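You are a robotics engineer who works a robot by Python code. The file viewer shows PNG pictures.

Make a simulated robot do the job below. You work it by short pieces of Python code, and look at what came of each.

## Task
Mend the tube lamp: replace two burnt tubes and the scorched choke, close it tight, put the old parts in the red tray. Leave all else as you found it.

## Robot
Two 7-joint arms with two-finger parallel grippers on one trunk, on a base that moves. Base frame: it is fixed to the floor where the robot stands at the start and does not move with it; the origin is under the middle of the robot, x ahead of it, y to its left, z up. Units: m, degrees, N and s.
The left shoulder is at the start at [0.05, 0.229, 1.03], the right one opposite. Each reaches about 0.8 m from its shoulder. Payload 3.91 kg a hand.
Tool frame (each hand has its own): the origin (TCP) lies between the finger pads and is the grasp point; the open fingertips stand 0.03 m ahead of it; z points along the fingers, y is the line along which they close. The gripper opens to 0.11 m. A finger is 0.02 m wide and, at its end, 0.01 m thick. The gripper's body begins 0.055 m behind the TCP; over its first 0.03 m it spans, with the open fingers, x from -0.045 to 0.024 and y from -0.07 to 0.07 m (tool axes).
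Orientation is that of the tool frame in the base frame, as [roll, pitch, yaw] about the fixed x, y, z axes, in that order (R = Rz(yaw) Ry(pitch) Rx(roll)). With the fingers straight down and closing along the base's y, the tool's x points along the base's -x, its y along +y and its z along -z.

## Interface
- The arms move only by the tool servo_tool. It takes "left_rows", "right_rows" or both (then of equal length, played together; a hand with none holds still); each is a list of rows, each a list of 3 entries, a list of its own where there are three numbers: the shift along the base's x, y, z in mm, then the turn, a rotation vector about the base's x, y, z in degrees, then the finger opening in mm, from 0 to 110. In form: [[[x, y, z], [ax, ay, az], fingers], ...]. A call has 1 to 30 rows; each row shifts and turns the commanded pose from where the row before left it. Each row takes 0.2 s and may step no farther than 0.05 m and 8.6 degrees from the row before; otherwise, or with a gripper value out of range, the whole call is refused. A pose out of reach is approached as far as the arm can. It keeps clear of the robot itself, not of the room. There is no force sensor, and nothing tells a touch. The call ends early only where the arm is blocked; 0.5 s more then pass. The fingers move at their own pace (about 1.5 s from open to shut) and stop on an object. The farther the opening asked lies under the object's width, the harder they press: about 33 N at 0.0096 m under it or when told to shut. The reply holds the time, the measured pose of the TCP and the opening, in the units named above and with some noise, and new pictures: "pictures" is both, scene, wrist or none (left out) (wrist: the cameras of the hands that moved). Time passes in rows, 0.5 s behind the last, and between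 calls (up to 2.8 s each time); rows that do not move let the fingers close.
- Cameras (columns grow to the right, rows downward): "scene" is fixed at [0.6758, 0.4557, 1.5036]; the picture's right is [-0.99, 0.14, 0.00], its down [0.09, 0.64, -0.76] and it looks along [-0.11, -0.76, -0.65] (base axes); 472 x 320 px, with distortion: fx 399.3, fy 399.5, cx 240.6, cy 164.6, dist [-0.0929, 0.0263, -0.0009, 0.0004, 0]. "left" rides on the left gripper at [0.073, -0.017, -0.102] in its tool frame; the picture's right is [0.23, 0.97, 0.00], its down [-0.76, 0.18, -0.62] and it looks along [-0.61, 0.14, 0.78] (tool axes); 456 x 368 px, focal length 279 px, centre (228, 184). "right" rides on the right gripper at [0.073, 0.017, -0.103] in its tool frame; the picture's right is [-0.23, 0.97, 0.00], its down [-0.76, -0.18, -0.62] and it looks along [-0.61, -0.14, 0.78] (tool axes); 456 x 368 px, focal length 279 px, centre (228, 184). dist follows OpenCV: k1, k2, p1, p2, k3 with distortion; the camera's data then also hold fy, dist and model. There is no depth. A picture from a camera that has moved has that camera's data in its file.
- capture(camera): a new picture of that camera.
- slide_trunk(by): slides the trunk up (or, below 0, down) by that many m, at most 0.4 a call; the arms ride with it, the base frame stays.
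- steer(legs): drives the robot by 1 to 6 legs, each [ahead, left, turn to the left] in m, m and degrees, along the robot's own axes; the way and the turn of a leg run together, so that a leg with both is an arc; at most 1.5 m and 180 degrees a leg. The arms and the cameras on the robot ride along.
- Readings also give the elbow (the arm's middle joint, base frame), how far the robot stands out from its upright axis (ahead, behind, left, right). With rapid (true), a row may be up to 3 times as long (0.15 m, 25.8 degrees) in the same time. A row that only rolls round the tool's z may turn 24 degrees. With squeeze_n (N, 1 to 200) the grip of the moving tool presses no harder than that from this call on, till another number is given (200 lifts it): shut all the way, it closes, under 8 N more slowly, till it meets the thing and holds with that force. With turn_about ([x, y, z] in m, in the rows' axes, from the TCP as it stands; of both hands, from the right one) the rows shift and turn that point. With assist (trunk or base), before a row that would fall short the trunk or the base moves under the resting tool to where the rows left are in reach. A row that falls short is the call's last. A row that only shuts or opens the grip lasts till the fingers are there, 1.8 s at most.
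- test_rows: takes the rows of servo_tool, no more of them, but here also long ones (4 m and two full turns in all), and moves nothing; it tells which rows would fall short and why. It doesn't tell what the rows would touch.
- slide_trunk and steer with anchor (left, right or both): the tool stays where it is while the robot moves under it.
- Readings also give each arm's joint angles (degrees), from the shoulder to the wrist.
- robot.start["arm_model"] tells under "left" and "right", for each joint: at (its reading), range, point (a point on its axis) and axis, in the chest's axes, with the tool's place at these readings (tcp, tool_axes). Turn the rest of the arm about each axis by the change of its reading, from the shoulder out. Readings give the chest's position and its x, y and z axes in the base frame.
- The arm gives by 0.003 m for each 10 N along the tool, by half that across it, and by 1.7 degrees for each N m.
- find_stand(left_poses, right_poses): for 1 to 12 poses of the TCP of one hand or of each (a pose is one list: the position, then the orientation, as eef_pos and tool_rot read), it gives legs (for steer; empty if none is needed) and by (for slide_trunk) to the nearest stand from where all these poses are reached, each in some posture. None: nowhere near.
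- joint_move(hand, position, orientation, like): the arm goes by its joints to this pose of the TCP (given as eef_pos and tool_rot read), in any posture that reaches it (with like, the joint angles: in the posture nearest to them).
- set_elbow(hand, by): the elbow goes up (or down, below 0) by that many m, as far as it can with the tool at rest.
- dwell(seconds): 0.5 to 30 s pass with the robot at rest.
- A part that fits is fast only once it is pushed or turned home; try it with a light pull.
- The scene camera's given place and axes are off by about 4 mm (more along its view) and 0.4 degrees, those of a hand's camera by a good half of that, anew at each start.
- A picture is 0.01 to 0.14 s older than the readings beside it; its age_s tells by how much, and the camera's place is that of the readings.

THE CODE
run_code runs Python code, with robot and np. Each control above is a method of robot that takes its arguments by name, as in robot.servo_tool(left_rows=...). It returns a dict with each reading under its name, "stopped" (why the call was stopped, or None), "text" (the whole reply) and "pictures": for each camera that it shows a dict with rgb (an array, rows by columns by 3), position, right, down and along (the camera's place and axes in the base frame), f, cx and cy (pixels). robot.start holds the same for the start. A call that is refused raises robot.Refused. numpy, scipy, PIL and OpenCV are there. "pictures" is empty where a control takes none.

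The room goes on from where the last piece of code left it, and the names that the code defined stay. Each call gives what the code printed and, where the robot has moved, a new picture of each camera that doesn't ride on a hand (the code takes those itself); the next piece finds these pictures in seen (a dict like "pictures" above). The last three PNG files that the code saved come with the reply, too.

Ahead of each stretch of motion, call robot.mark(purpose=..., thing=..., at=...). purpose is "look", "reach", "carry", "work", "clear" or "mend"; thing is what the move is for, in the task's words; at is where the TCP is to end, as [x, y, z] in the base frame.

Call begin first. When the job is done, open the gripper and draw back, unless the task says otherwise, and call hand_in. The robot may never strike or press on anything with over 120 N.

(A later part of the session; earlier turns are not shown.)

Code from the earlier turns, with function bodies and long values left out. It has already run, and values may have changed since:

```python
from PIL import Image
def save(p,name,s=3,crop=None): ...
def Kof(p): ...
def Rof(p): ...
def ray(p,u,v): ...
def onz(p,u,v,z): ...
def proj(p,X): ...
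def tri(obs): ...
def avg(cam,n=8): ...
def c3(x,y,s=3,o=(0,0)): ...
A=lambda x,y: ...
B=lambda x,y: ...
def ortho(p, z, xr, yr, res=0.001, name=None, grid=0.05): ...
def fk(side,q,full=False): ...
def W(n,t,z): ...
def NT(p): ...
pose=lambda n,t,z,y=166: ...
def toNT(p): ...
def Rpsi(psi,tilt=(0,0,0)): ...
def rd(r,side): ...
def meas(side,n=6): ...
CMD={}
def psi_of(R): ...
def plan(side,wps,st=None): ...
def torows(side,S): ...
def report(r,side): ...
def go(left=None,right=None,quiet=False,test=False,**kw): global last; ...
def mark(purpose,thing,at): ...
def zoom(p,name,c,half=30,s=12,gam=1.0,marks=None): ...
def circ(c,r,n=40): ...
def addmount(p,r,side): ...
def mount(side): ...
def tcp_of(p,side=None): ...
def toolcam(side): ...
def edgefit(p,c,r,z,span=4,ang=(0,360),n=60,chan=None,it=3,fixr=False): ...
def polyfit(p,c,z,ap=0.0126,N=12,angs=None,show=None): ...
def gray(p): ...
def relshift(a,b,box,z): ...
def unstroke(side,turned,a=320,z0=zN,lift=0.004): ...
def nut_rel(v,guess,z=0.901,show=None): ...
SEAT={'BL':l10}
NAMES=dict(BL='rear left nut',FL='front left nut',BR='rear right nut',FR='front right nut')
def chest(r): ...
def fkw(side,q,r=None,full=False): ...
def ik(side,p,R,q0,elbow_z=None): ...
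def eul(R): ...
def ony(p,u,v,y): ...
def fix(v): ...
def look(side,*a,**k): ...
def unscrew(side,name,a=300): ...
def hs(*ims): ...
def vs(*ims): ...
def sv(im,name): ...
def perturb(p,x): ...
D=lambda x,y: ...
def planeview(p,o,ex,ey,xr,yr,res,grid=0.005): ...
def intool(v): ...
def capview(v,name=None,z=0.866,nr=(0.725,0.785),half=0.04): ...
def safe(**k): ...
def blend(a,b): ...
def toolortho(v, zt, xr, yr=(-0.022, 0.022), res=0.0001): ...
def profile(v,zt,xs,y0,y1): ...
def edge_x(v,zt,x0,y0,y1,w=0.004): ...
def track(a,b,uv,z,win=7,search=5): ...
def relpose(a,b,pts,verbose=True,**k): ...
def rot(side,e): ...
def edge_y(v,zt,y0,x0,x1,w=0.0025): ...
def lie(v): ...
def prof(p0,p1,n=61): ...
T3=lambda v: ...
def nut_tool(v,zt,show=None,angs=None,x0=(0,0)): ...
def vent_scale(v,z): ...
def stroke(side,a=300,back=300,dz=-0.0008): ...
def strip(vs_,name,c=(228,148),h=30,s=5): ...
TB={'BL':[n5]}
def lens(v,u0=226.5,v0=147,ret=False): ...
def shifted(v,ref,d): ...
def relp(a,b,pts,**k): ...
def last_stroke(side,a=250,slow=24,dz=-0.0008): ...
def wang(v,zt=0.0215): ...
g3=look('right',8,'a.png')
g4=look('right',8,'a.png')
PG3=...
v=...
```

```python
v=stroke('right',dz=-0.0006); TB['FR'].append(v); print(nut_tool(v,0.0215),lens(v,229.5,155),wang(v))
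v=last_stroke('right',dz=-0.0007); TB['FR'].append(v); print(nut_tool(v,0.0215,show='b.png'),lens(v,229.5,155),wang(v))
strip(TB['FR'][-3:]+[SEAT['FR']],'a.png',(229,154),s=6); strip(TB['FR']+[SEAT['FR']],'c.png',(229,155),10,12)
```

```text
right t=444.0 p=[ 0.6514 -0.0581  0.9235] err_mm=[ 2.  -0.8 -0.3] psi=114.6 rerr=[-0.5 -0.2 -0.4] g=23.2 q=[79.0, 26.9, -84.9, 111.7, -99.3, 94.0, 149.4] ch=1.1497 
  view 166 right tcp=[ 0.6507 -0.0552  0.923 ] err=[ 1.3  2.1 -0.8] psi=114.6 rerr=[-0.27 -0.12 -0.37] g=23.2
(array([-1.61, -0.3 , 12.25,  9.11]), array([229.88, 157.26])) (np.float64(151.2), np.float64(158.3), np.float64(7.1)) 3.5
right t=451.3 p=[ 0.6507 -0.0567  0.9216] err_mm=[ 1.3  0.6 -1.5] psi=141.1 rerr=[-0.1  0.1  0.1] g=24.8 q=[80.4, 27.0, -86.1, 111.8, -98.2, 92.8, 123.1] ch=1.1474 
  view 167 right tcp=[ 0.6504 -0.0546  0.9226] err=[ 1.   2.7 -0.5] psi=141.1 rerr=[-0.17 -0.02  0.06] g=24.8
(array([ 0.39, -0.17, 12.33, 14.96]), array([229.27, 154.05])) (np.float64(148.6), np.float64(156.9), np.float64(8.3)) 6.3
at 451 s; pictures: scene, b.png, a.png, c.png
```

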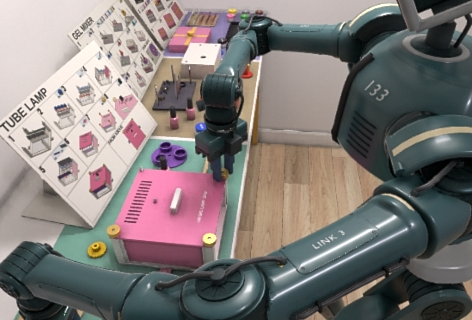

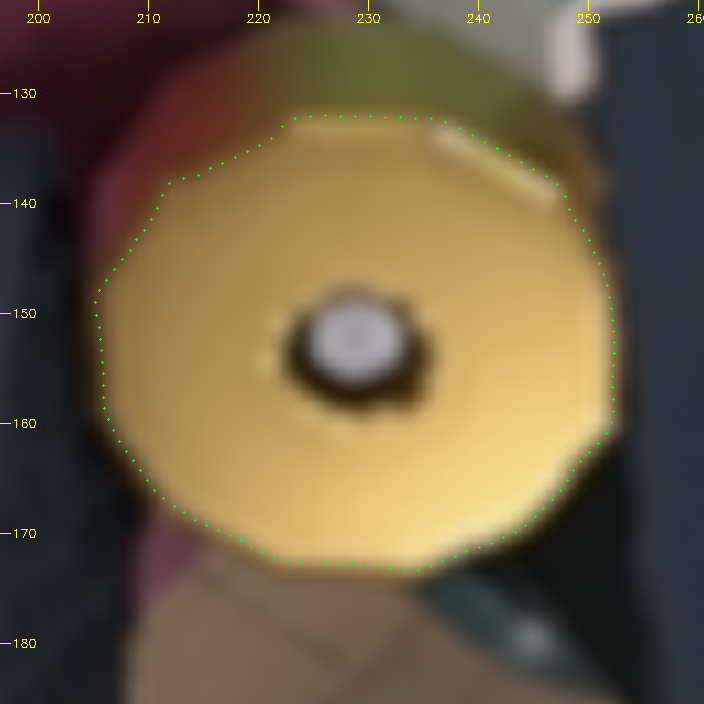

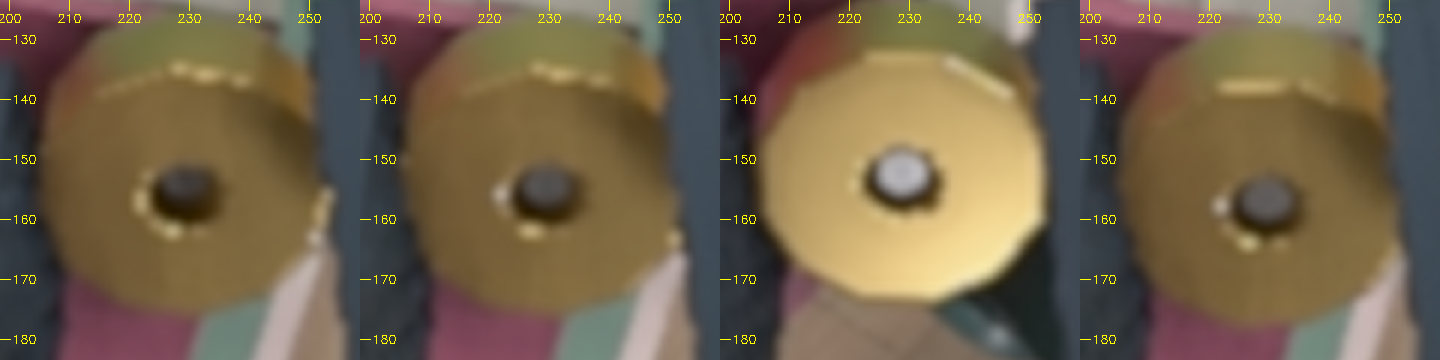

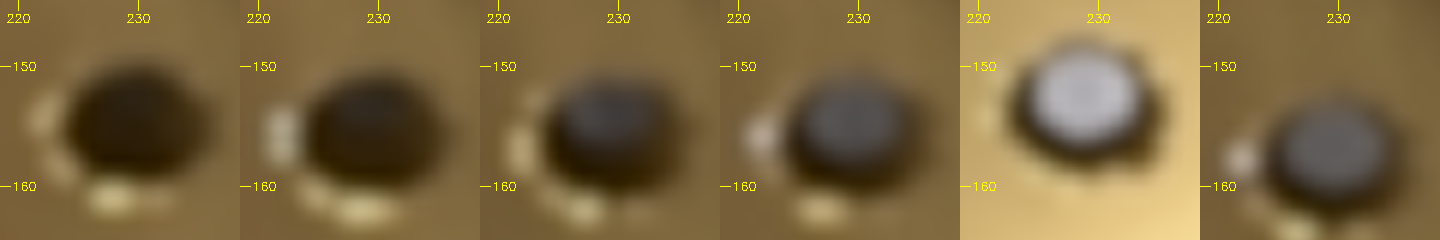

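```python
go(right=[dict(turn=-14,av=7)])
v=look('right',8,'x.png'); TB['FR'].append(v); print(nut_tool(v,0.0215,show='b.png'),lens(v,229.5,155),wang(v))
strip(TB['FR'][-2:]+[SEAT['FR']],'a.png',(229,154),s=7); print(CMD['right'])
```

```text
right t=452.0 p=[ 0.6504 -0.0563  0.9219] err_mm=[ 1.   1.  -1.2] psi=126.8 rerr=[ 0.3  0.2 -0.2] g=23.8 q=[80.1, 27.1, -86.1, 111.7, -98.2, 92.3, 137.3] ch=1.1497 
  view 168 right tcp=[ 0.6492 -0.055   0.9227] err=[-0.2  2.3 -0.4] psi=126.7 rerr=[ 0.28  0.04 -0.31] g=23.8
(array([ 1.49, -0.05, 12.45,  0.57]), array([229.03, 152.21])) (np.float64(147.3), np.float64(155.0), np.float64(7.7)) 6.7
{'p': array([ 0.6494, -0.0573,  0.9231]), 'R': array([[ 0.6018, -0.7986, -0.    ],
       [-0.7986, -0.6018, -0.    ],
       [ 0.    ,  0.    , -1.    ]]), 'g': 0.0}
at 452 s; pictures: scene, x.png, b.png, a.png
```

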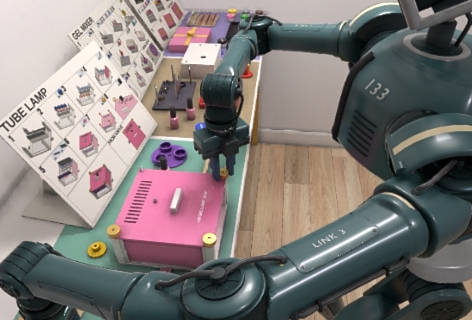

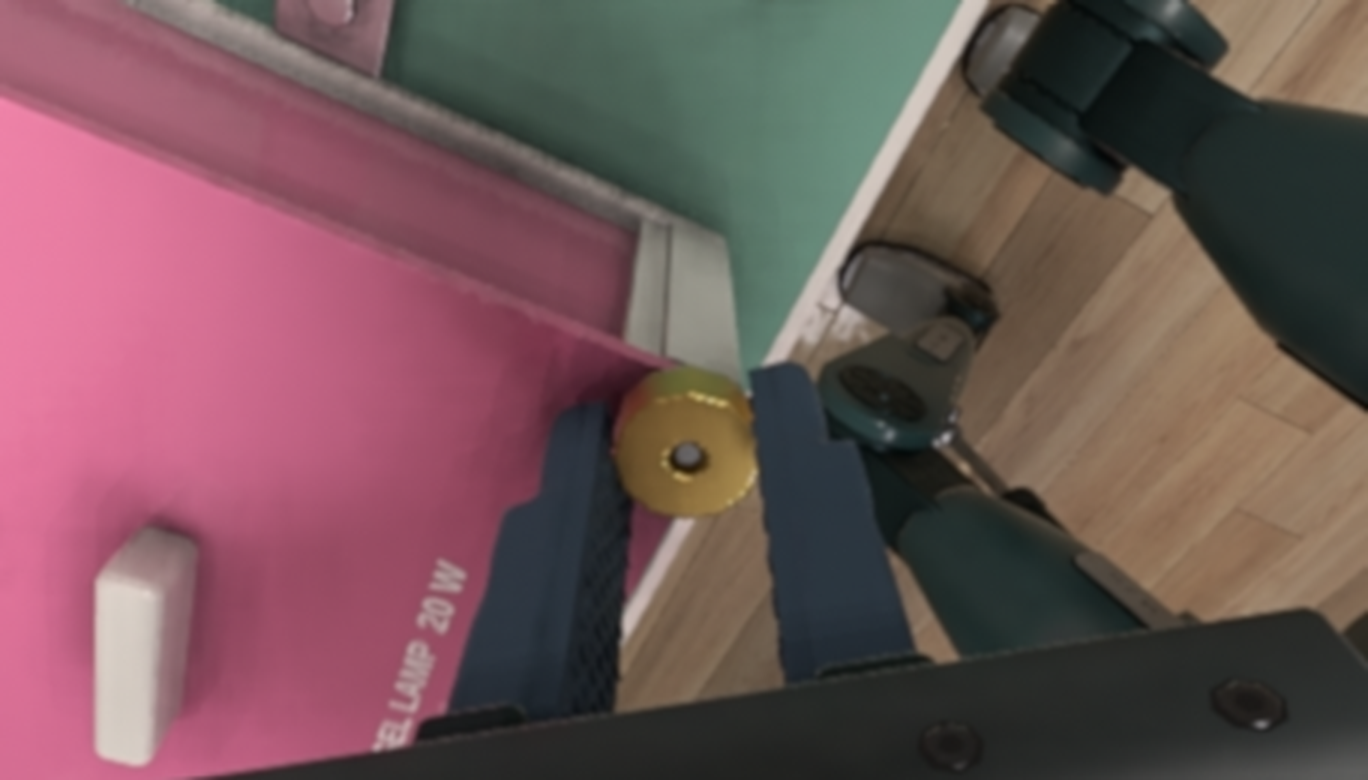

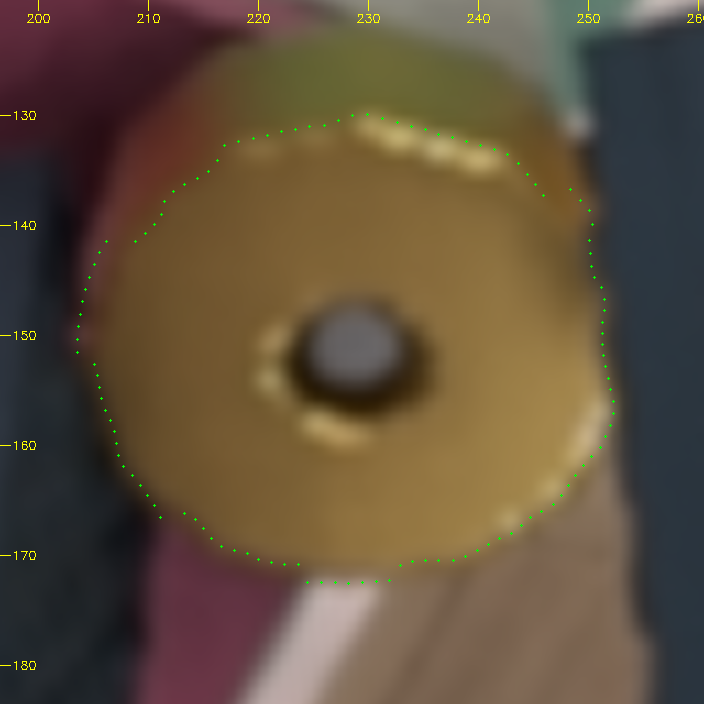

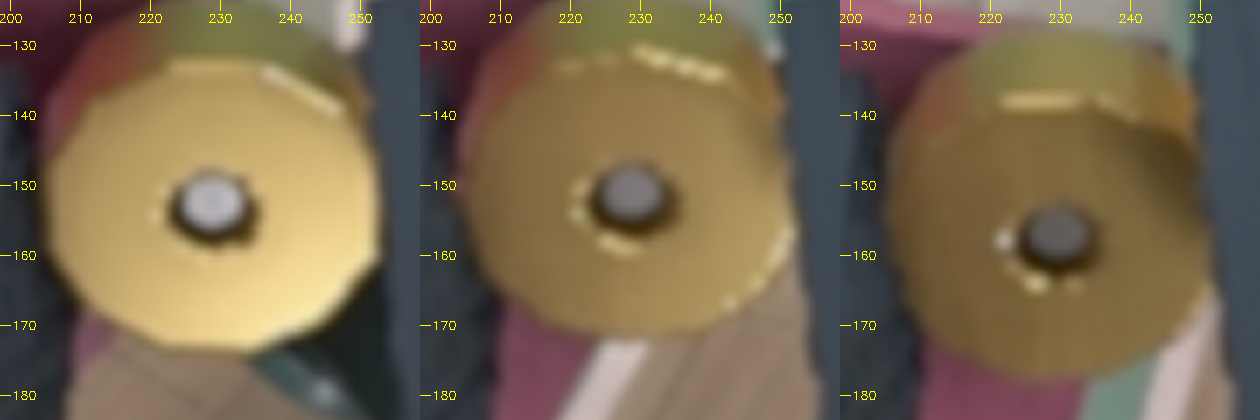

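```python
go(right=[dict(turn=-13,av=6.5)])
v=look('right',8,'x.png'); TB['FR'].append(v); print(nut_tool(v,0.0215,show='b.png'),lens(v,229.5,155),wang(v))
strip(TB['FR'][-3:]+[SEAT['FR']],'a.png',(229,154),s=6)
```

```text
right t=452.8 p=[ 0.6509 -0.0568  0.922 ] err_mm=[ 1.5  0.5 -1.1] psi=114.3 rerr=[0.  0.2 0.3] g=23.4 q=[79.6, 27.1, -85.5, 111.6, -98.6, 93.0, 149.6] ch=1.1496 
  view 169 right tcp=[ 0.65   -0.0549  0.9218] err=[ 0.6  2.4 -1.3] psi=114.3 rerr=[0.06 0.19 0.31] g=23.4
(array([ 0.15, -0.29, 12.1 , 10.13]), array([229.15, 154.39])) (np.float64(148.4), np.float64(155.9), np.float64(7.5)) 4.8
at 453 s; pictures: scene, x.png, b.png, a.png
```

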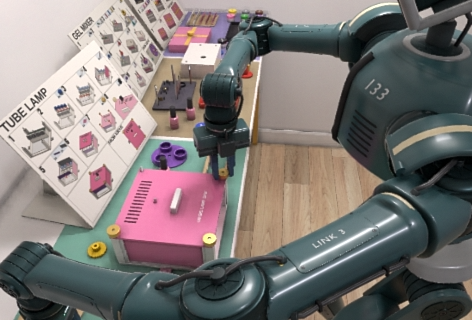

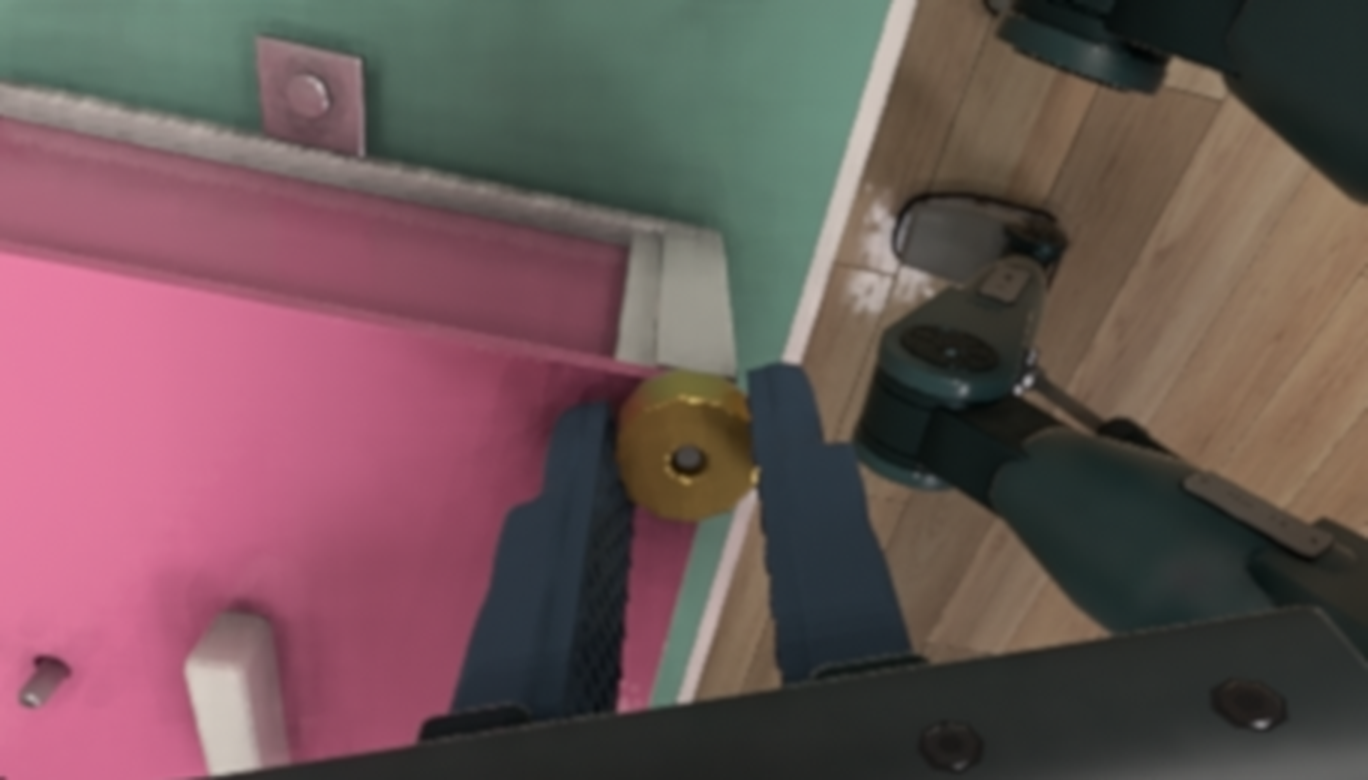

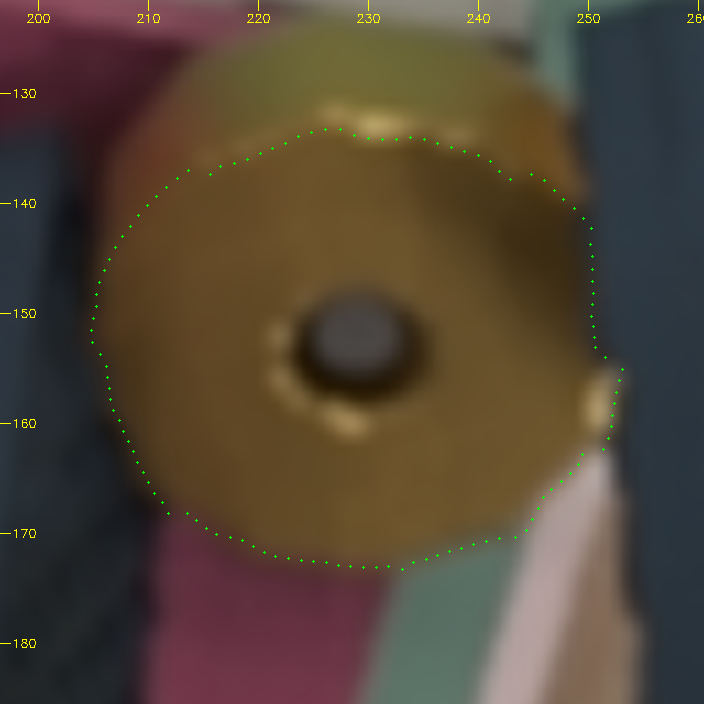

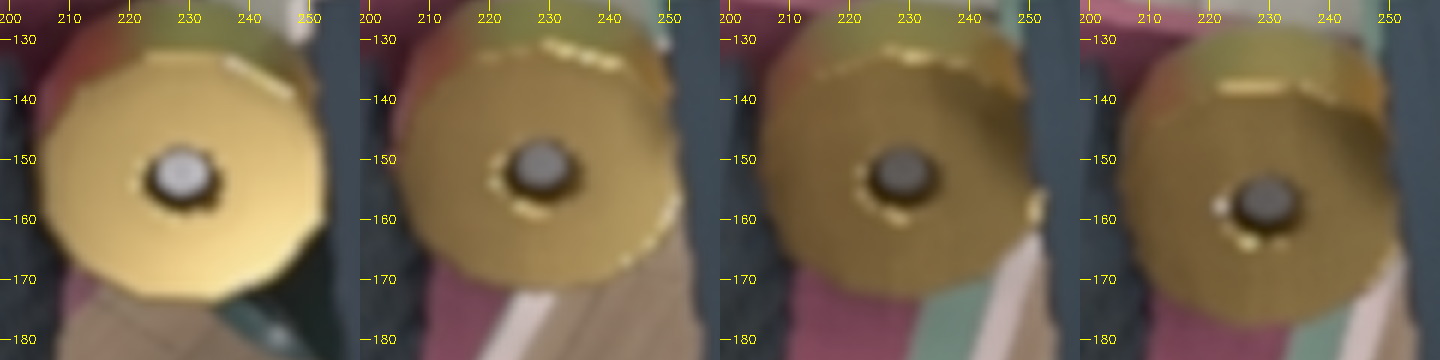

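```python
w1=[dict(g=35,gnow=1),dict(d=(0,0,0.026),turn=24,av=13,v=0.015)]
w2=[dict(p=(0.697,-0.315,0.94),turn=162,av=18,v=0.032,soft=1),dict(p=(0.6988,-0.3357,0.882),turn=54,av=18,v=0.025,soft=1),dict(p=(0.6988,-0.3357,0.857),turn=1,v=0.015)]
safe(right=w1+w2)
mark('clear',NAMES['FR'],(0.650,-0.057,0.949)); go(right=w1,quiet=True,rapid=True)
mark('reach',NAMES['BR'],(0.6995,-0.335,0.834)); go(right=w2,rapid=True)
h0=look('right',8,'a.png')
for zt in (0.043,0.044,0.045): print(zt,nut_tool(h0,zt,show='b.png'))
```

```text
17 rows; every row is in reach
right t=457.9 p=[ 0.6984 -0.3354  0.8565] err_mm=[-0.4  0.3 -0.5] psi=-5.0 rerr=[ 0.4 -0.1  0. ] g=35.1 q=[75.3, 66.3, -90.5, 104.1, -99.1, 77.6, -136.2] ch=1.1485 
  view 170 right tcp=[ 0.6978 -0.335   0.8565] err=[-1.   0.7 -0.5] psi=-5.0 rerr=[ 0.34 -0.26 -0.04] g=35.1
0.043 (array([-1.78,  0.39, 12.72,  0.7 ]), array([230.89, 137.17]))
0.044 (array([-2.32,  0.27, 12.81,  0.73]), array([230.89, 137.17]))
0.045 (array([-2.86,  0.16, 12.9 ,  0.68]), array([230.89, 137.17]))
at 458 s; pictures: scene, a.png, b.png
```

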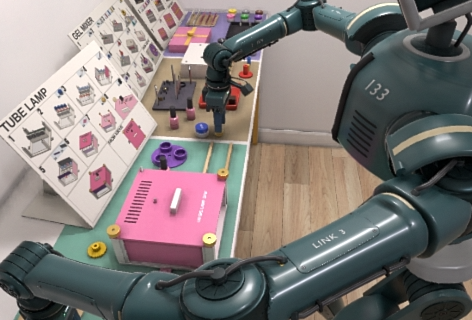

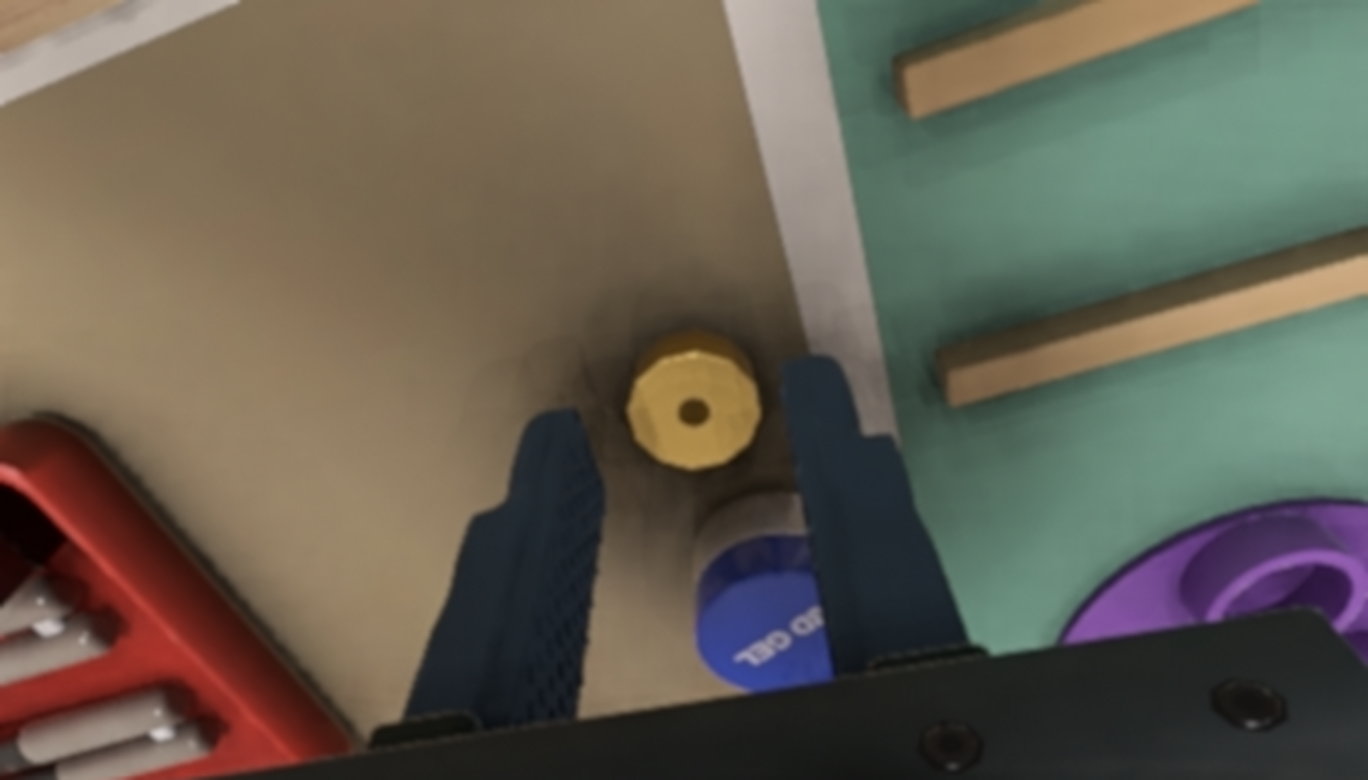

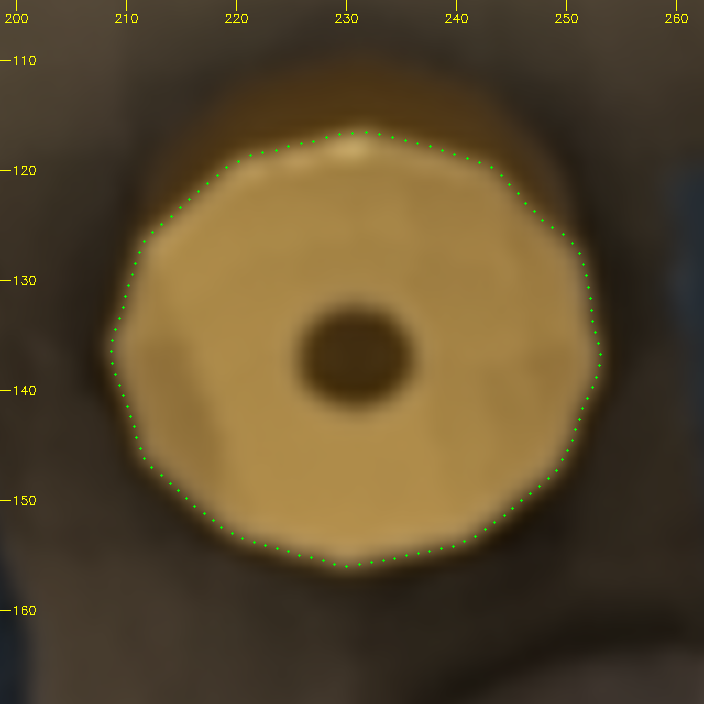

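```python
go(right=[dict(p=(0.7013,-0.3353,0.8343),turn=0.6,g=33,v=0.012),dict(n=1),dict(g=0,gnow=1),dict(n=1)])
h1=look('right',6,'x.png'); e=nut_tool(h1,0.0215); print(e)
assert 0.0225<h1['g']<0.0262 and abs(e[0][0])<2
mark('carry',NAMES['BR'],(0.840,-0.0570,0.927))
w=[dict(d=(0,0,0.015),n=1),dict(p=(0.715,-0.305,0.955),turn=6,v=0.037,soft=1),dict(p=(0.8392,-0.0580,0.970),turn=16.4,v=0.034)]
safe(right=w); go(right=w)
h2=look('right',8,'a.png'); print(nut_tool(h2,0.0215)); print(polyfit(h2,h2['tcp'],h2['tcp'][2]-0.0215))
o1=ortho(h2,0.887,(0.825,0.855),(-0.072,-0.042),0.00005,None,0.005); o2=ortho(h2,0.899,(0.825,0.855),(-0.072,-0.042),0.00005,None,0.005)
Image.fromarray(hs(o1,o2)).save('b.png'); ortho(h2,0.887,(0.73,0.86),(-0.08,0.16),0.0002,'c.png',0.01);
```

```text
right t=459.3 p=[ 0.7014 -0.3352  0.8342] err_mm=[ 0.1  0.1 -0.1] psi=-4.5 rerr=[ 0.4 -0.2 -0.1] g=24.9 q=[73.0, 64.8, -91.3, 101.8, -100.6, 74.9, -137.0] ch=1.1485 
  view 171 right tcp=[ 0.7021 -0.3356  0.8347] err=[ 0.8 -0.3  0.4] psi=-4.5 rerr=[ 0.36 -0.21 -0.13] g=24.9
(array([ 0.35, -0.1 , 12.76,  0.9 ]), array([229.4, 154. ]))
13 rows; every row is in reach
right t=462.4 p=[ 0.839  -0.0571  0.9705] err_mm=[-0.2  0.9  0.5] psi=17.8 rerr=[-0.2  0.  -0.2] g=24.9 q=[90.2, 11.4, -87.4, 60.3, -91.2, 92.5, -149.0] ch=1.1462 
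  view 172 right tcp=[ 0.8379 -0.0593  0.9695] err=[-1.3 -1.3 -0.5] psi=17.9 rerr=[-0.06 -0.   -0.09] g=24.9
(array([ 0.68, -0.04, 12.55, -0.74]), array([229.43, 153.49]))
(array([ 0.8373, -0.0595,  0.948 ]), np.float64(0.012554105962341286), np.float64(-12.783749360353198))
at 462 s; pictures: scene, a.png, b.png, c.png
```

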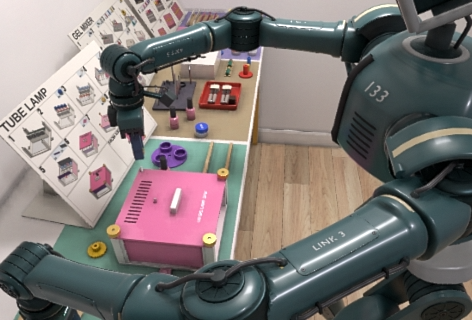

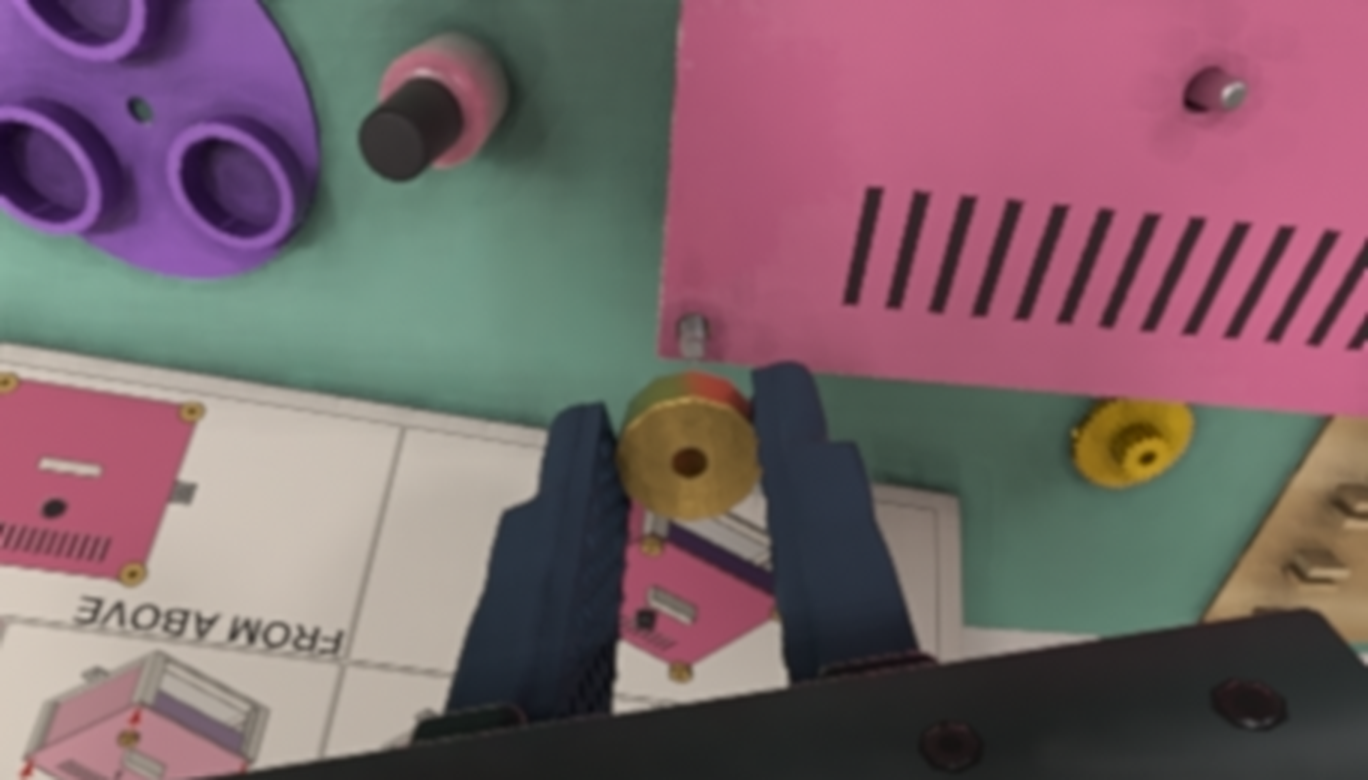

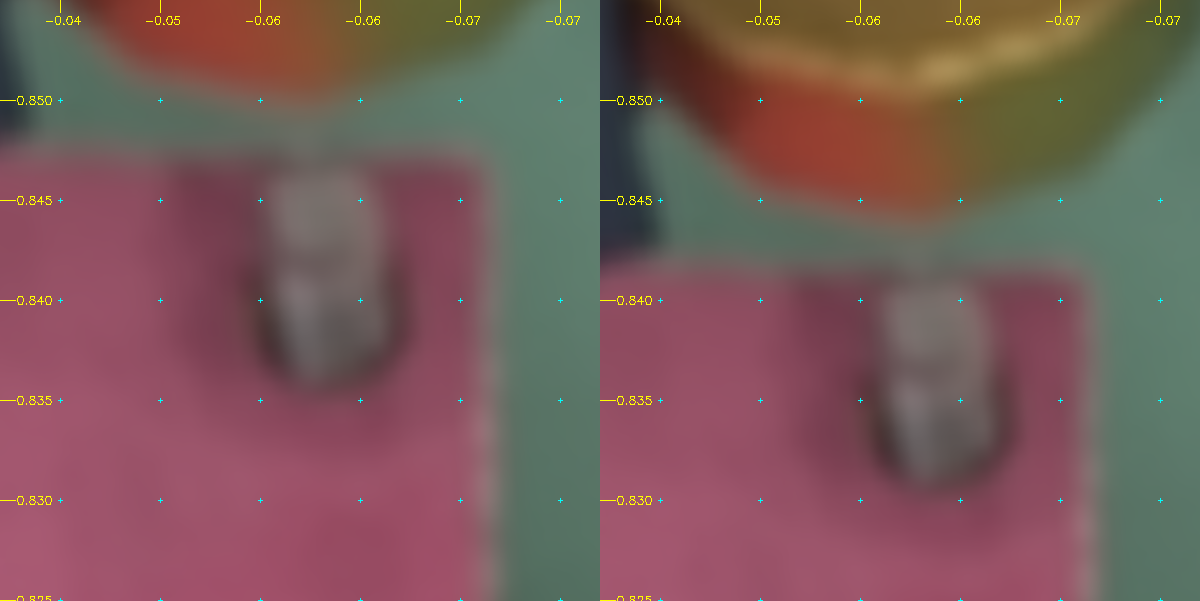

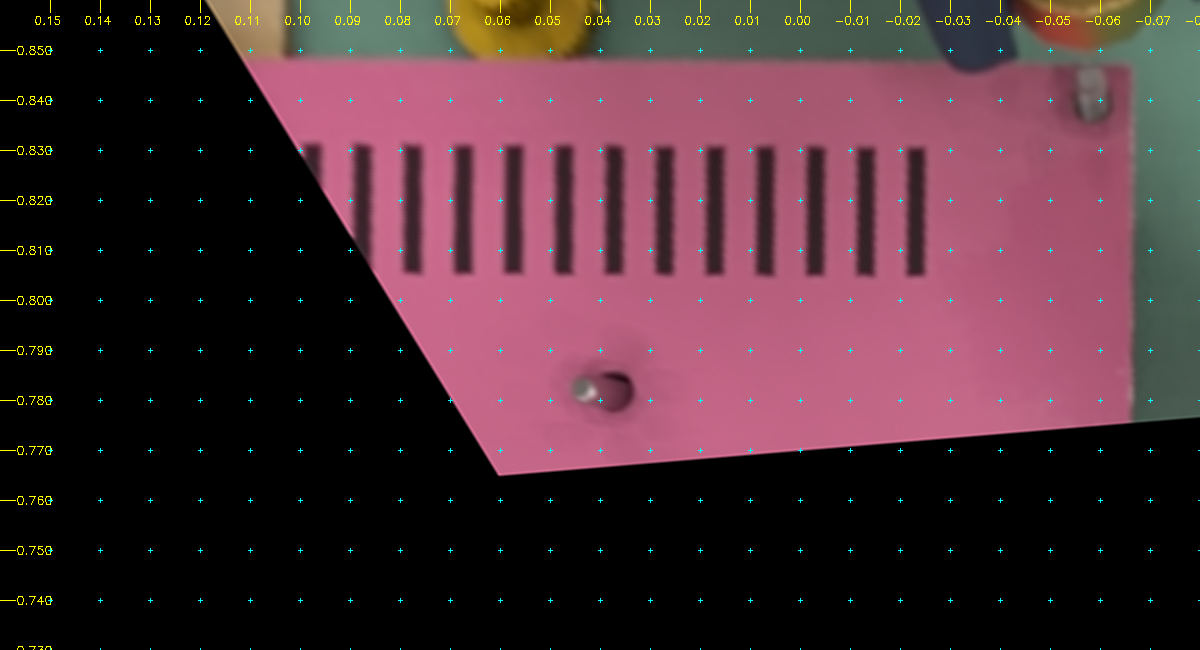

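```python
go(right=[dict(p=(0.8404,-0.0573,0.9385),v=0.012)])
h3=look('right',8,'a.png')
zr=0.8875
PH=[(875,190,zr),(922,194,zr),(967,200,zr),(1014,203,zr),(1061,208,zr),(1105,212,zr),(852,303,zr),(895,306,zr),(937,310,zr),(982,315,zr),(1023,318,zr),(1066,321,zr),(1110,325,zr),(1153,328,zr),(140,108,0.803),(1146,455,0.817),(392,145,0.875)]
d3=relp(h2,h3,PH)
```

```text
right t=463.3 p=[ 0.8403 -0.0578  0.9378] err_mm=[-0.1 -0.5 -0.7] psi=17.8 rerr=[-0.1  0.1 -0.2] g=24.9 q=[87.4, 11.1, -88.6, 59.6, -92.6, 89.5, -149.3] ch=1.1462 
  view 173 right tcp=[ 0.8405 -0.0569  0.9389] err=[0.1 0.4 0.4] psi=17.8 rerr=[ 0.02  0.07 -0.16] g=24.9
  rel n 16 / 17 rms 0.16 d mm [  1.76   0.23 -31.77]
at 463 s; pictures: scene, a.png
```

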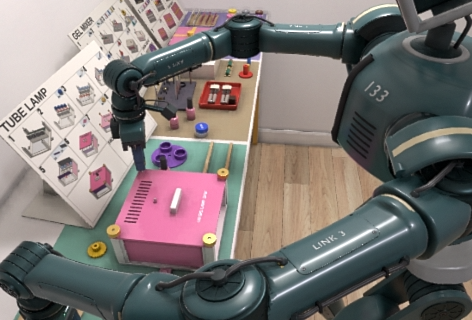

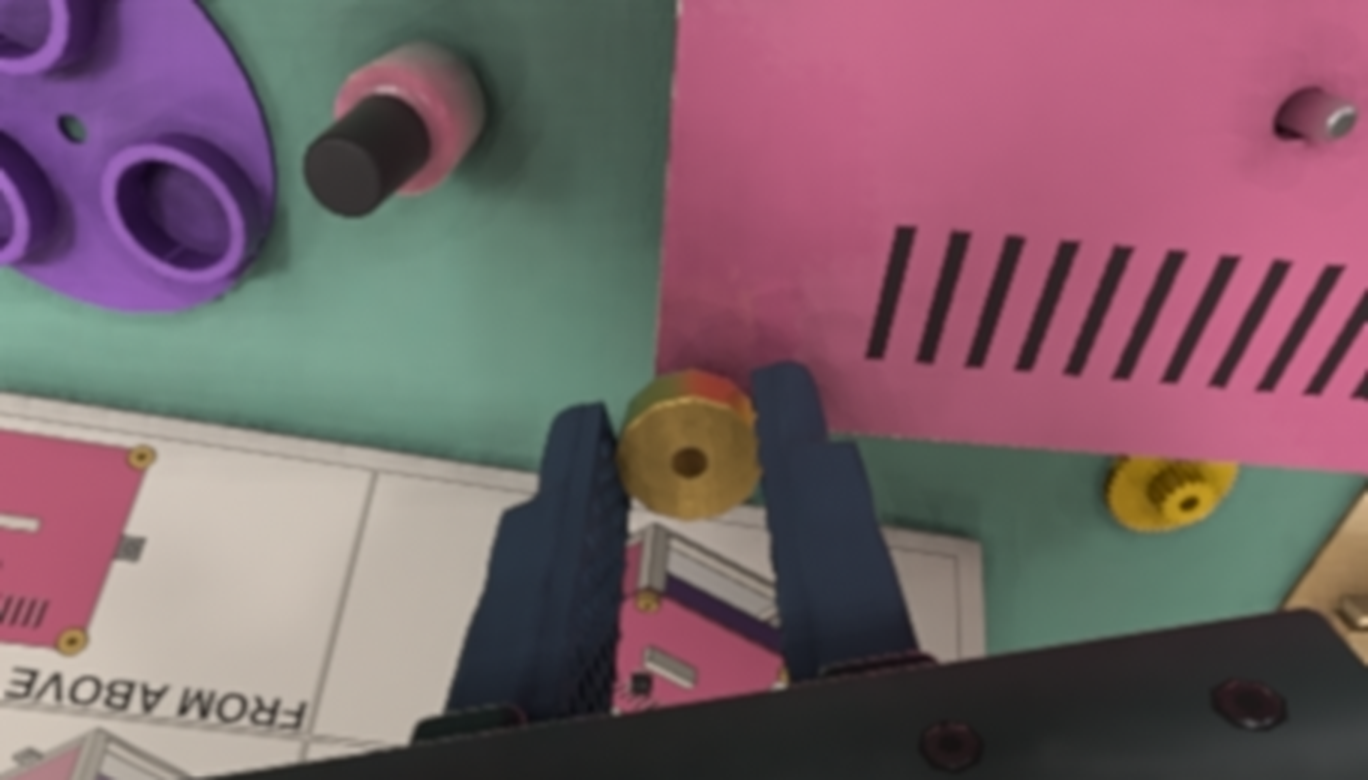

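```python
go(right=[dict(p=(0.8400,-0.0569,0.9362),n=1),dict(p=(0.8400,-0.0569,0.9260),n=3)])
h4=look('right',8,'a.png')
PH3=[(907,230,zr),(961,234,zr),(1016,240,zr),(1070,244,zr),(1123,250,zr),(1176,255,zr),(876,355,zr),(926,360,zr),(976,364,zr),(1026,368,zr),(1075,372,zr),(1124,377,zr),(1172,380,zr),(72,127,0.803),(1188,502,0.817),(345,175,0.875)]
d4=relp(h3,h4,PH3); print(nut_tool(h4,0.0215))
strip([h3,h4],'b.png',(229,154),s=8)
```

```text
right t=464.3 p=[ 0.8393 -0.0559  0.9278] err_mm=[-0.7  1.   1.8] psi=17.8 rerr=[-0.1  0.1 -0.2] g=24.9 q=[86.4, 10.9, -89.0, 59.4, -93.1, 88.5, -149.3] ch=1.1463 
  view 174 right tcp=[ 0.8393 -0.056   0.9288] err=[-0.7  0.9  2.8] psi=17.8 rerr=[ 0.02  0.   -0.21] g=24.9
  rel n 15 / 16 rms 0.12 d mm [ -0.85   0.69 -10.26]
(array([ 0.68,  0.13, 12.61, -1.05]), array([229.72, 153.41]))
at 464 s; pictures: scene, a.png, b.png
```

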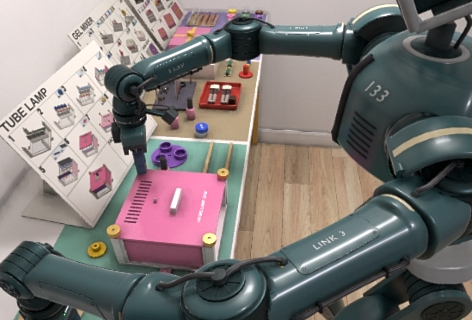

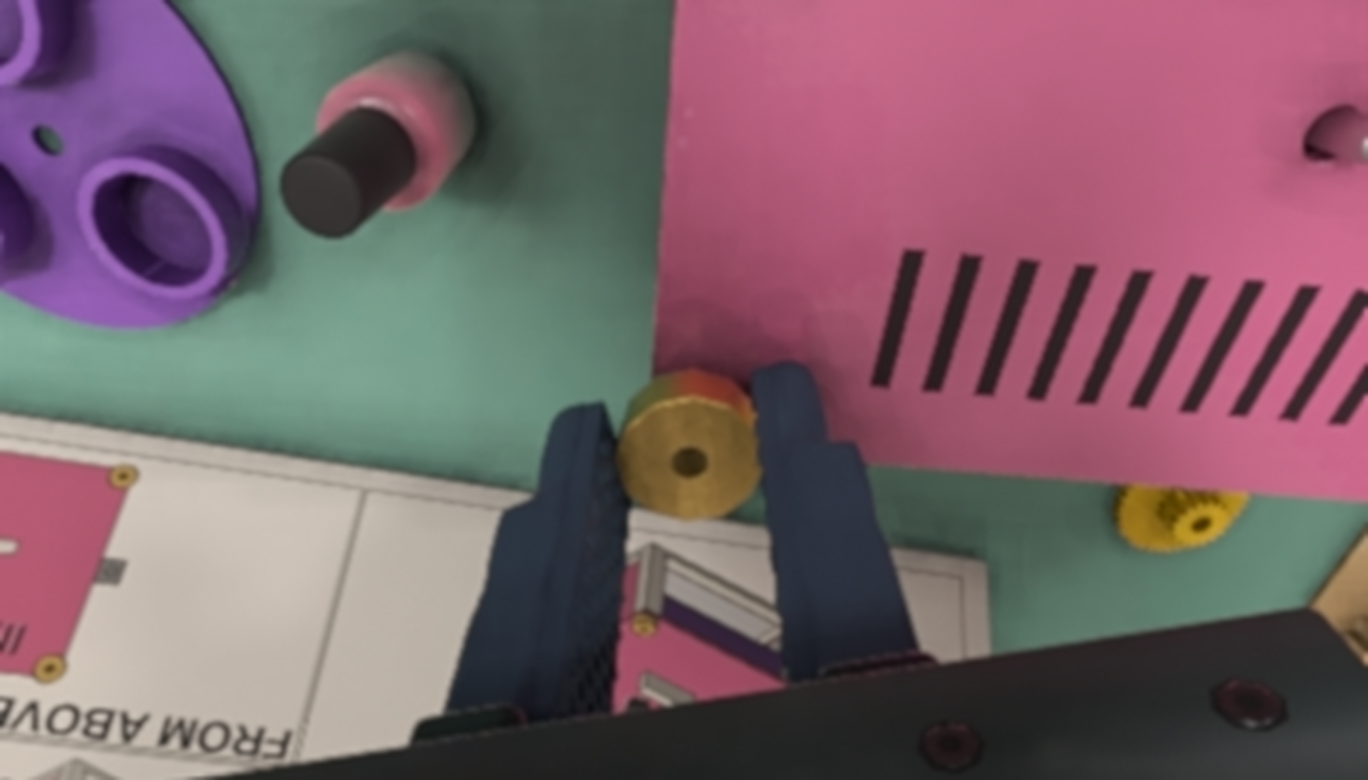

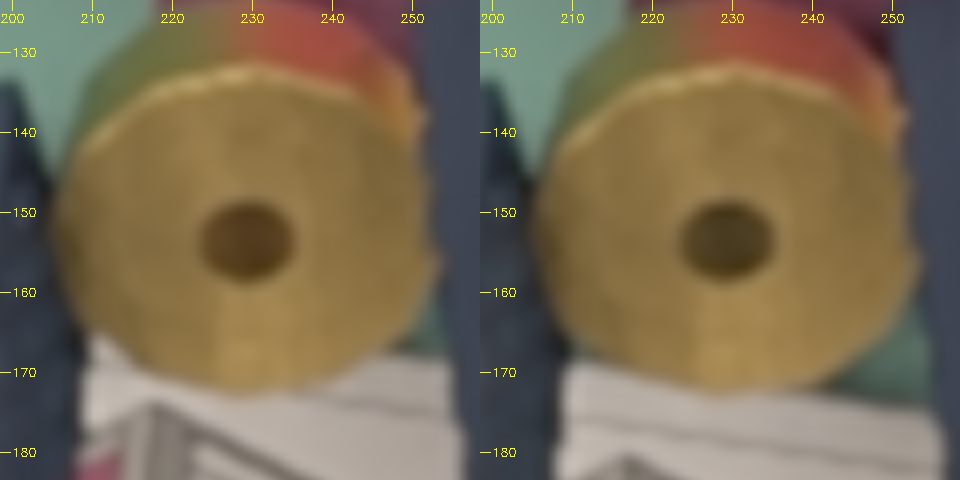

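```python
mark('work',NAMES['BR'],(0.840,-0.0567,0.922))
go(right=[dict(turn=-8),dict(turn=-292,av=23.5)])
v=look('right',8,'x.png'); TB['BR']=[v]; print(nut_tool(v,0.0215),lens(v,229.5,155),wang(v))
v=stroke('right',dz=-0.0004); TB['BR'].append(v); print(nut_tool(v,0.0215),lens(v,229.5,155),wang(v))
strip([h4]+TB['BR']+[SEAT['BR']],'a.png',(229,154),s=6); save(v,'b.png',3,(0,0,456,260)); strip([h4]+TB['BR']+[SEAT['BR']],'c.png',(229,155),10,14)
```

```text
right t=467.5 p=[ 0.8401 -0.0568  0.9274] err_mm=[0.1 0.1 1.4] psi=77.9 rerr=[-0.1  0.1 -0.1] g=24.9 q=[83.4, 10.6, -83.2, 59.1, -98.4, 91.6, 150.1] ch=1.1462 
  view 175 right tcp=[ 0.8403 -0.0568  0.9286] err=[0.3 0.1 2.6] psi=77.9 rerr=[-0.1   0.13 -0.1 ] g=24.9
(array([ 0.5 , -0.02, 12.41, -1.38]), array([229.51, 153.73])) (np.float64(148.3), np.float64(152.6), np.float64(4.3)) -13.4
right t=474.4 p=[ 0.8402 -0.0576  0.9251] err_mm=[ 0.2 -0.7 -0.5] psi=78.0 rerr=[-0.1  0.1 -0. ] g=23.4 q=[83.2, 10.6, -82.9, 59.2, -98.7, 91.6, 150.1] ch=1.1437 
  view 176 right tcp=[ 0.8405 -0.056   0.9249] err=[ 0.5  0.9 -0.7] psi=78.0 rerr=[ 0.02  0.03 -0.01] g=23.4
(array([ 0.49, -0.32, 12.49,  7.01]), array([228.97, 153.82])) (np.float64(148.5), np.float64(152.9), np.float64(4.4)) -5.1
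at 474 s; pictures: scene, a.png, b.png, c.png
```

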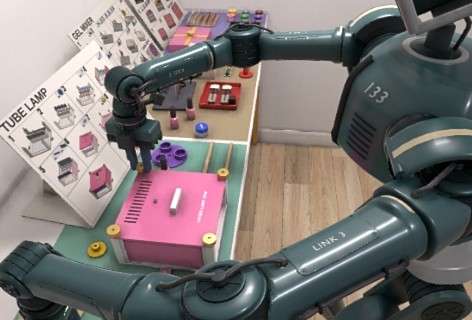

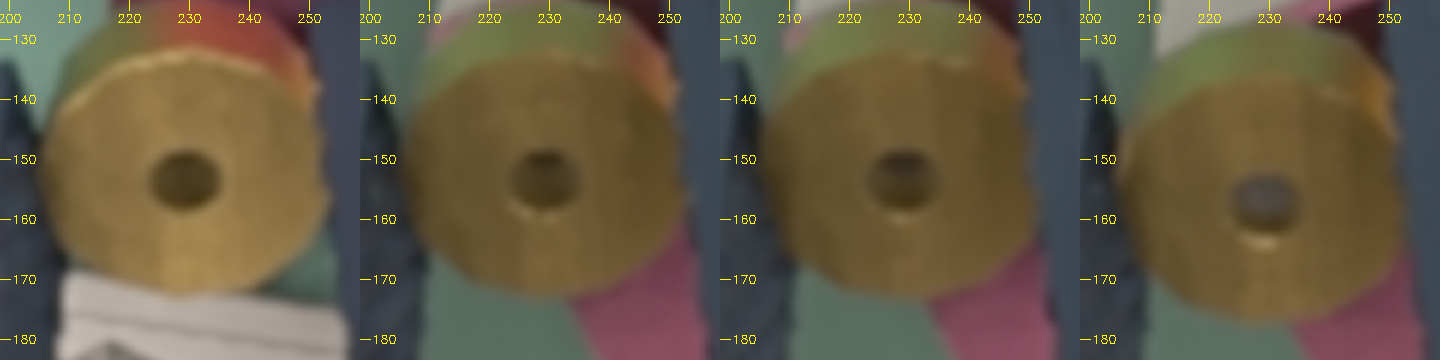

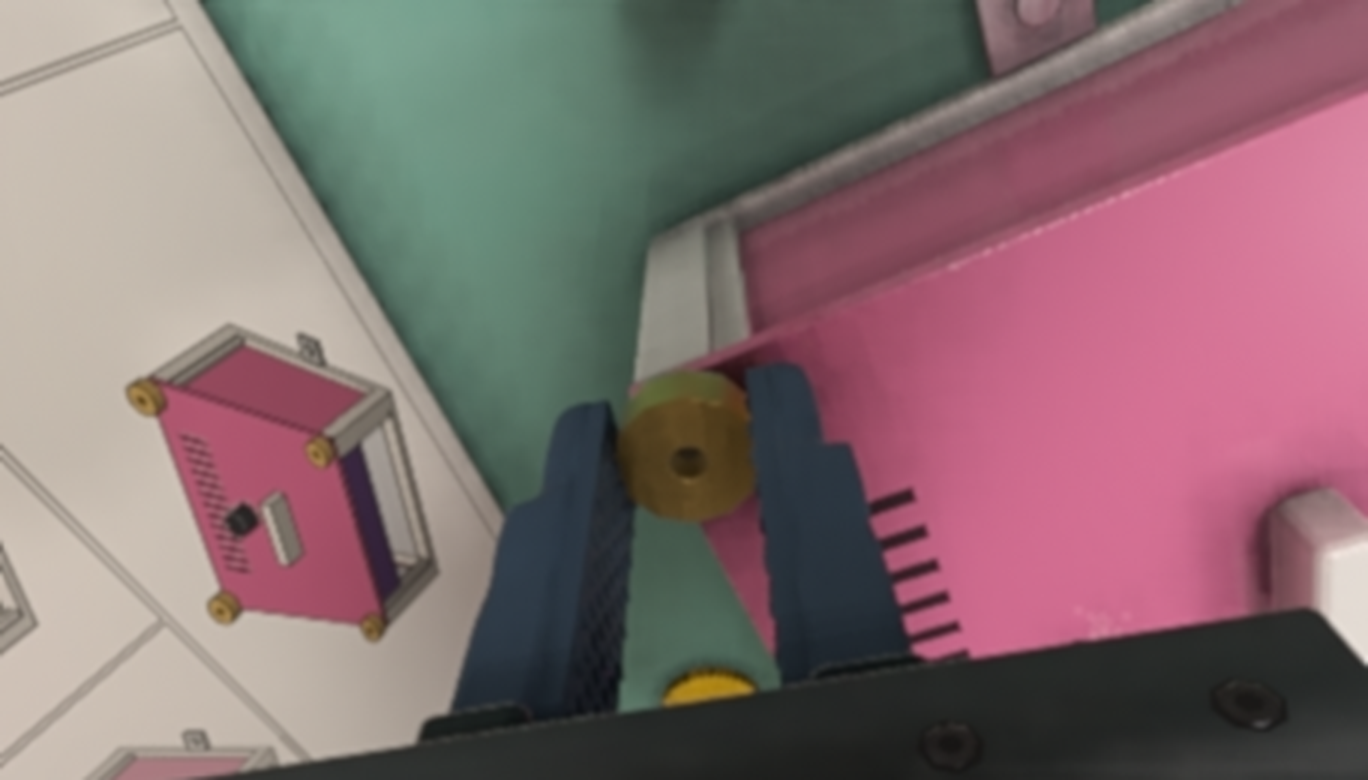

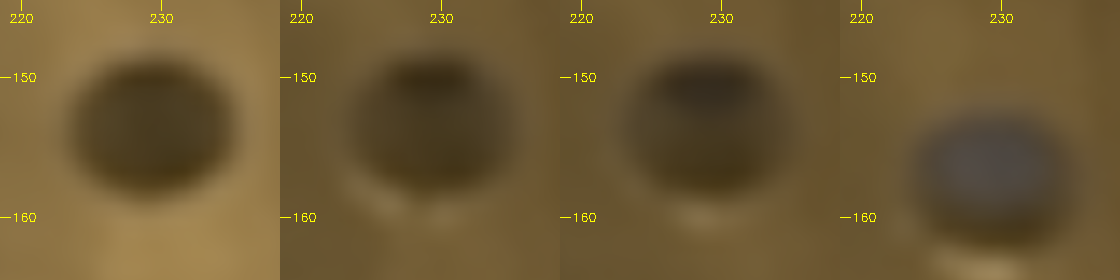

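```python
for k in range(2):
    v=stroke('right',dz=-0.0009); TB['BR'].append(v); print(nut_tool(v,0.0215),lens(v,229.5,155),wang(v))
v=last_stroke('right',a=252,slow=24,dz=-0.0008); TB['BR'].append(v); print(nut_tool(v,0.0215,show='b.png'),lens(v,229.5,155),wang(v))
strip(TB['BR'][-3:]+[SEAT['BR']],'a.png',(229,154),s=6); strip(TB['BR']+[SEAT['BR']],'c.png',(229,155),10,12)
```

```text
right t=481.8 p=[ 0.8412 -0.0561  0.9248] err_mm=[1.2 0.8 0.1] psi=77.9 rerr=[-0.2  0.4 -0.1] g=24.7 q=[83.8, 10.4, -84.1, 58.8, -97.6, 91.2, 150.0] ch=1.1437 
  view 177 right tcp=[ 0.8407 -0.0567  0.9239] err=[ 0.7  0.2 -0.8] psi=77.9 rerr=[-0.24  0.36 -0.06] g=24.7
(array([-0.13, -0.22, 12.6 ,  4.96]), array([229.4 , 154.79])) (np.float64(149.6), np.float64(155.0), np.float64(5.4)) -7.1
right t=488.9 p=[ 0.8412 -0.0558  0.9247] err_mm=[1.2 1.1 0.9] psi=78.0 rerr=[0.2 0.3 0. ] g=24.9 q=[84.1, 10.6, -84.9, 59.0, -96.9, 90.5, 150.1] ch=1.1438 
  view 178 right tcp=[ 0.8407 -0.0556  0.9241] err=[0.7 1.3 0.3] psi=77.9 rerr=[ 0.03  0.23 -0.12] g=24.9
(array([ 0.8 , -0.17, 12.49,  5.17]), array([229.1 , 153.32])) (np.float64(148.2), np.float64(154.0), np.float64(5.8)) -6.7
right t=495.9 p=[ 0.8401 -0.0572  0.923 ] err_mm=[ 0.1 -0.3  0. ] psi=102.4 rerr=[-0.   0.1  0.4] g=23.4 q=[84.5, 10.8, -85.8, 59.2, -96.2, 90.0, 125.8] ch=1.1437 
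  view 179 right tcp=[ 0.8404 -0.0556  0.9237] err=[0.4 1.3 0.7] psi=102.5 rerr=[-0.03  0.06  0.48] g=23.4
(array([ 0.13, -0.48, 12.16, 10.97]), array([228.82, 154.45])) (np.float64(148.4), np.float64(155.0), np.float64(6.6)) -4.5
at 496 s; pictures: scene, b.png, a.png, c.png
```

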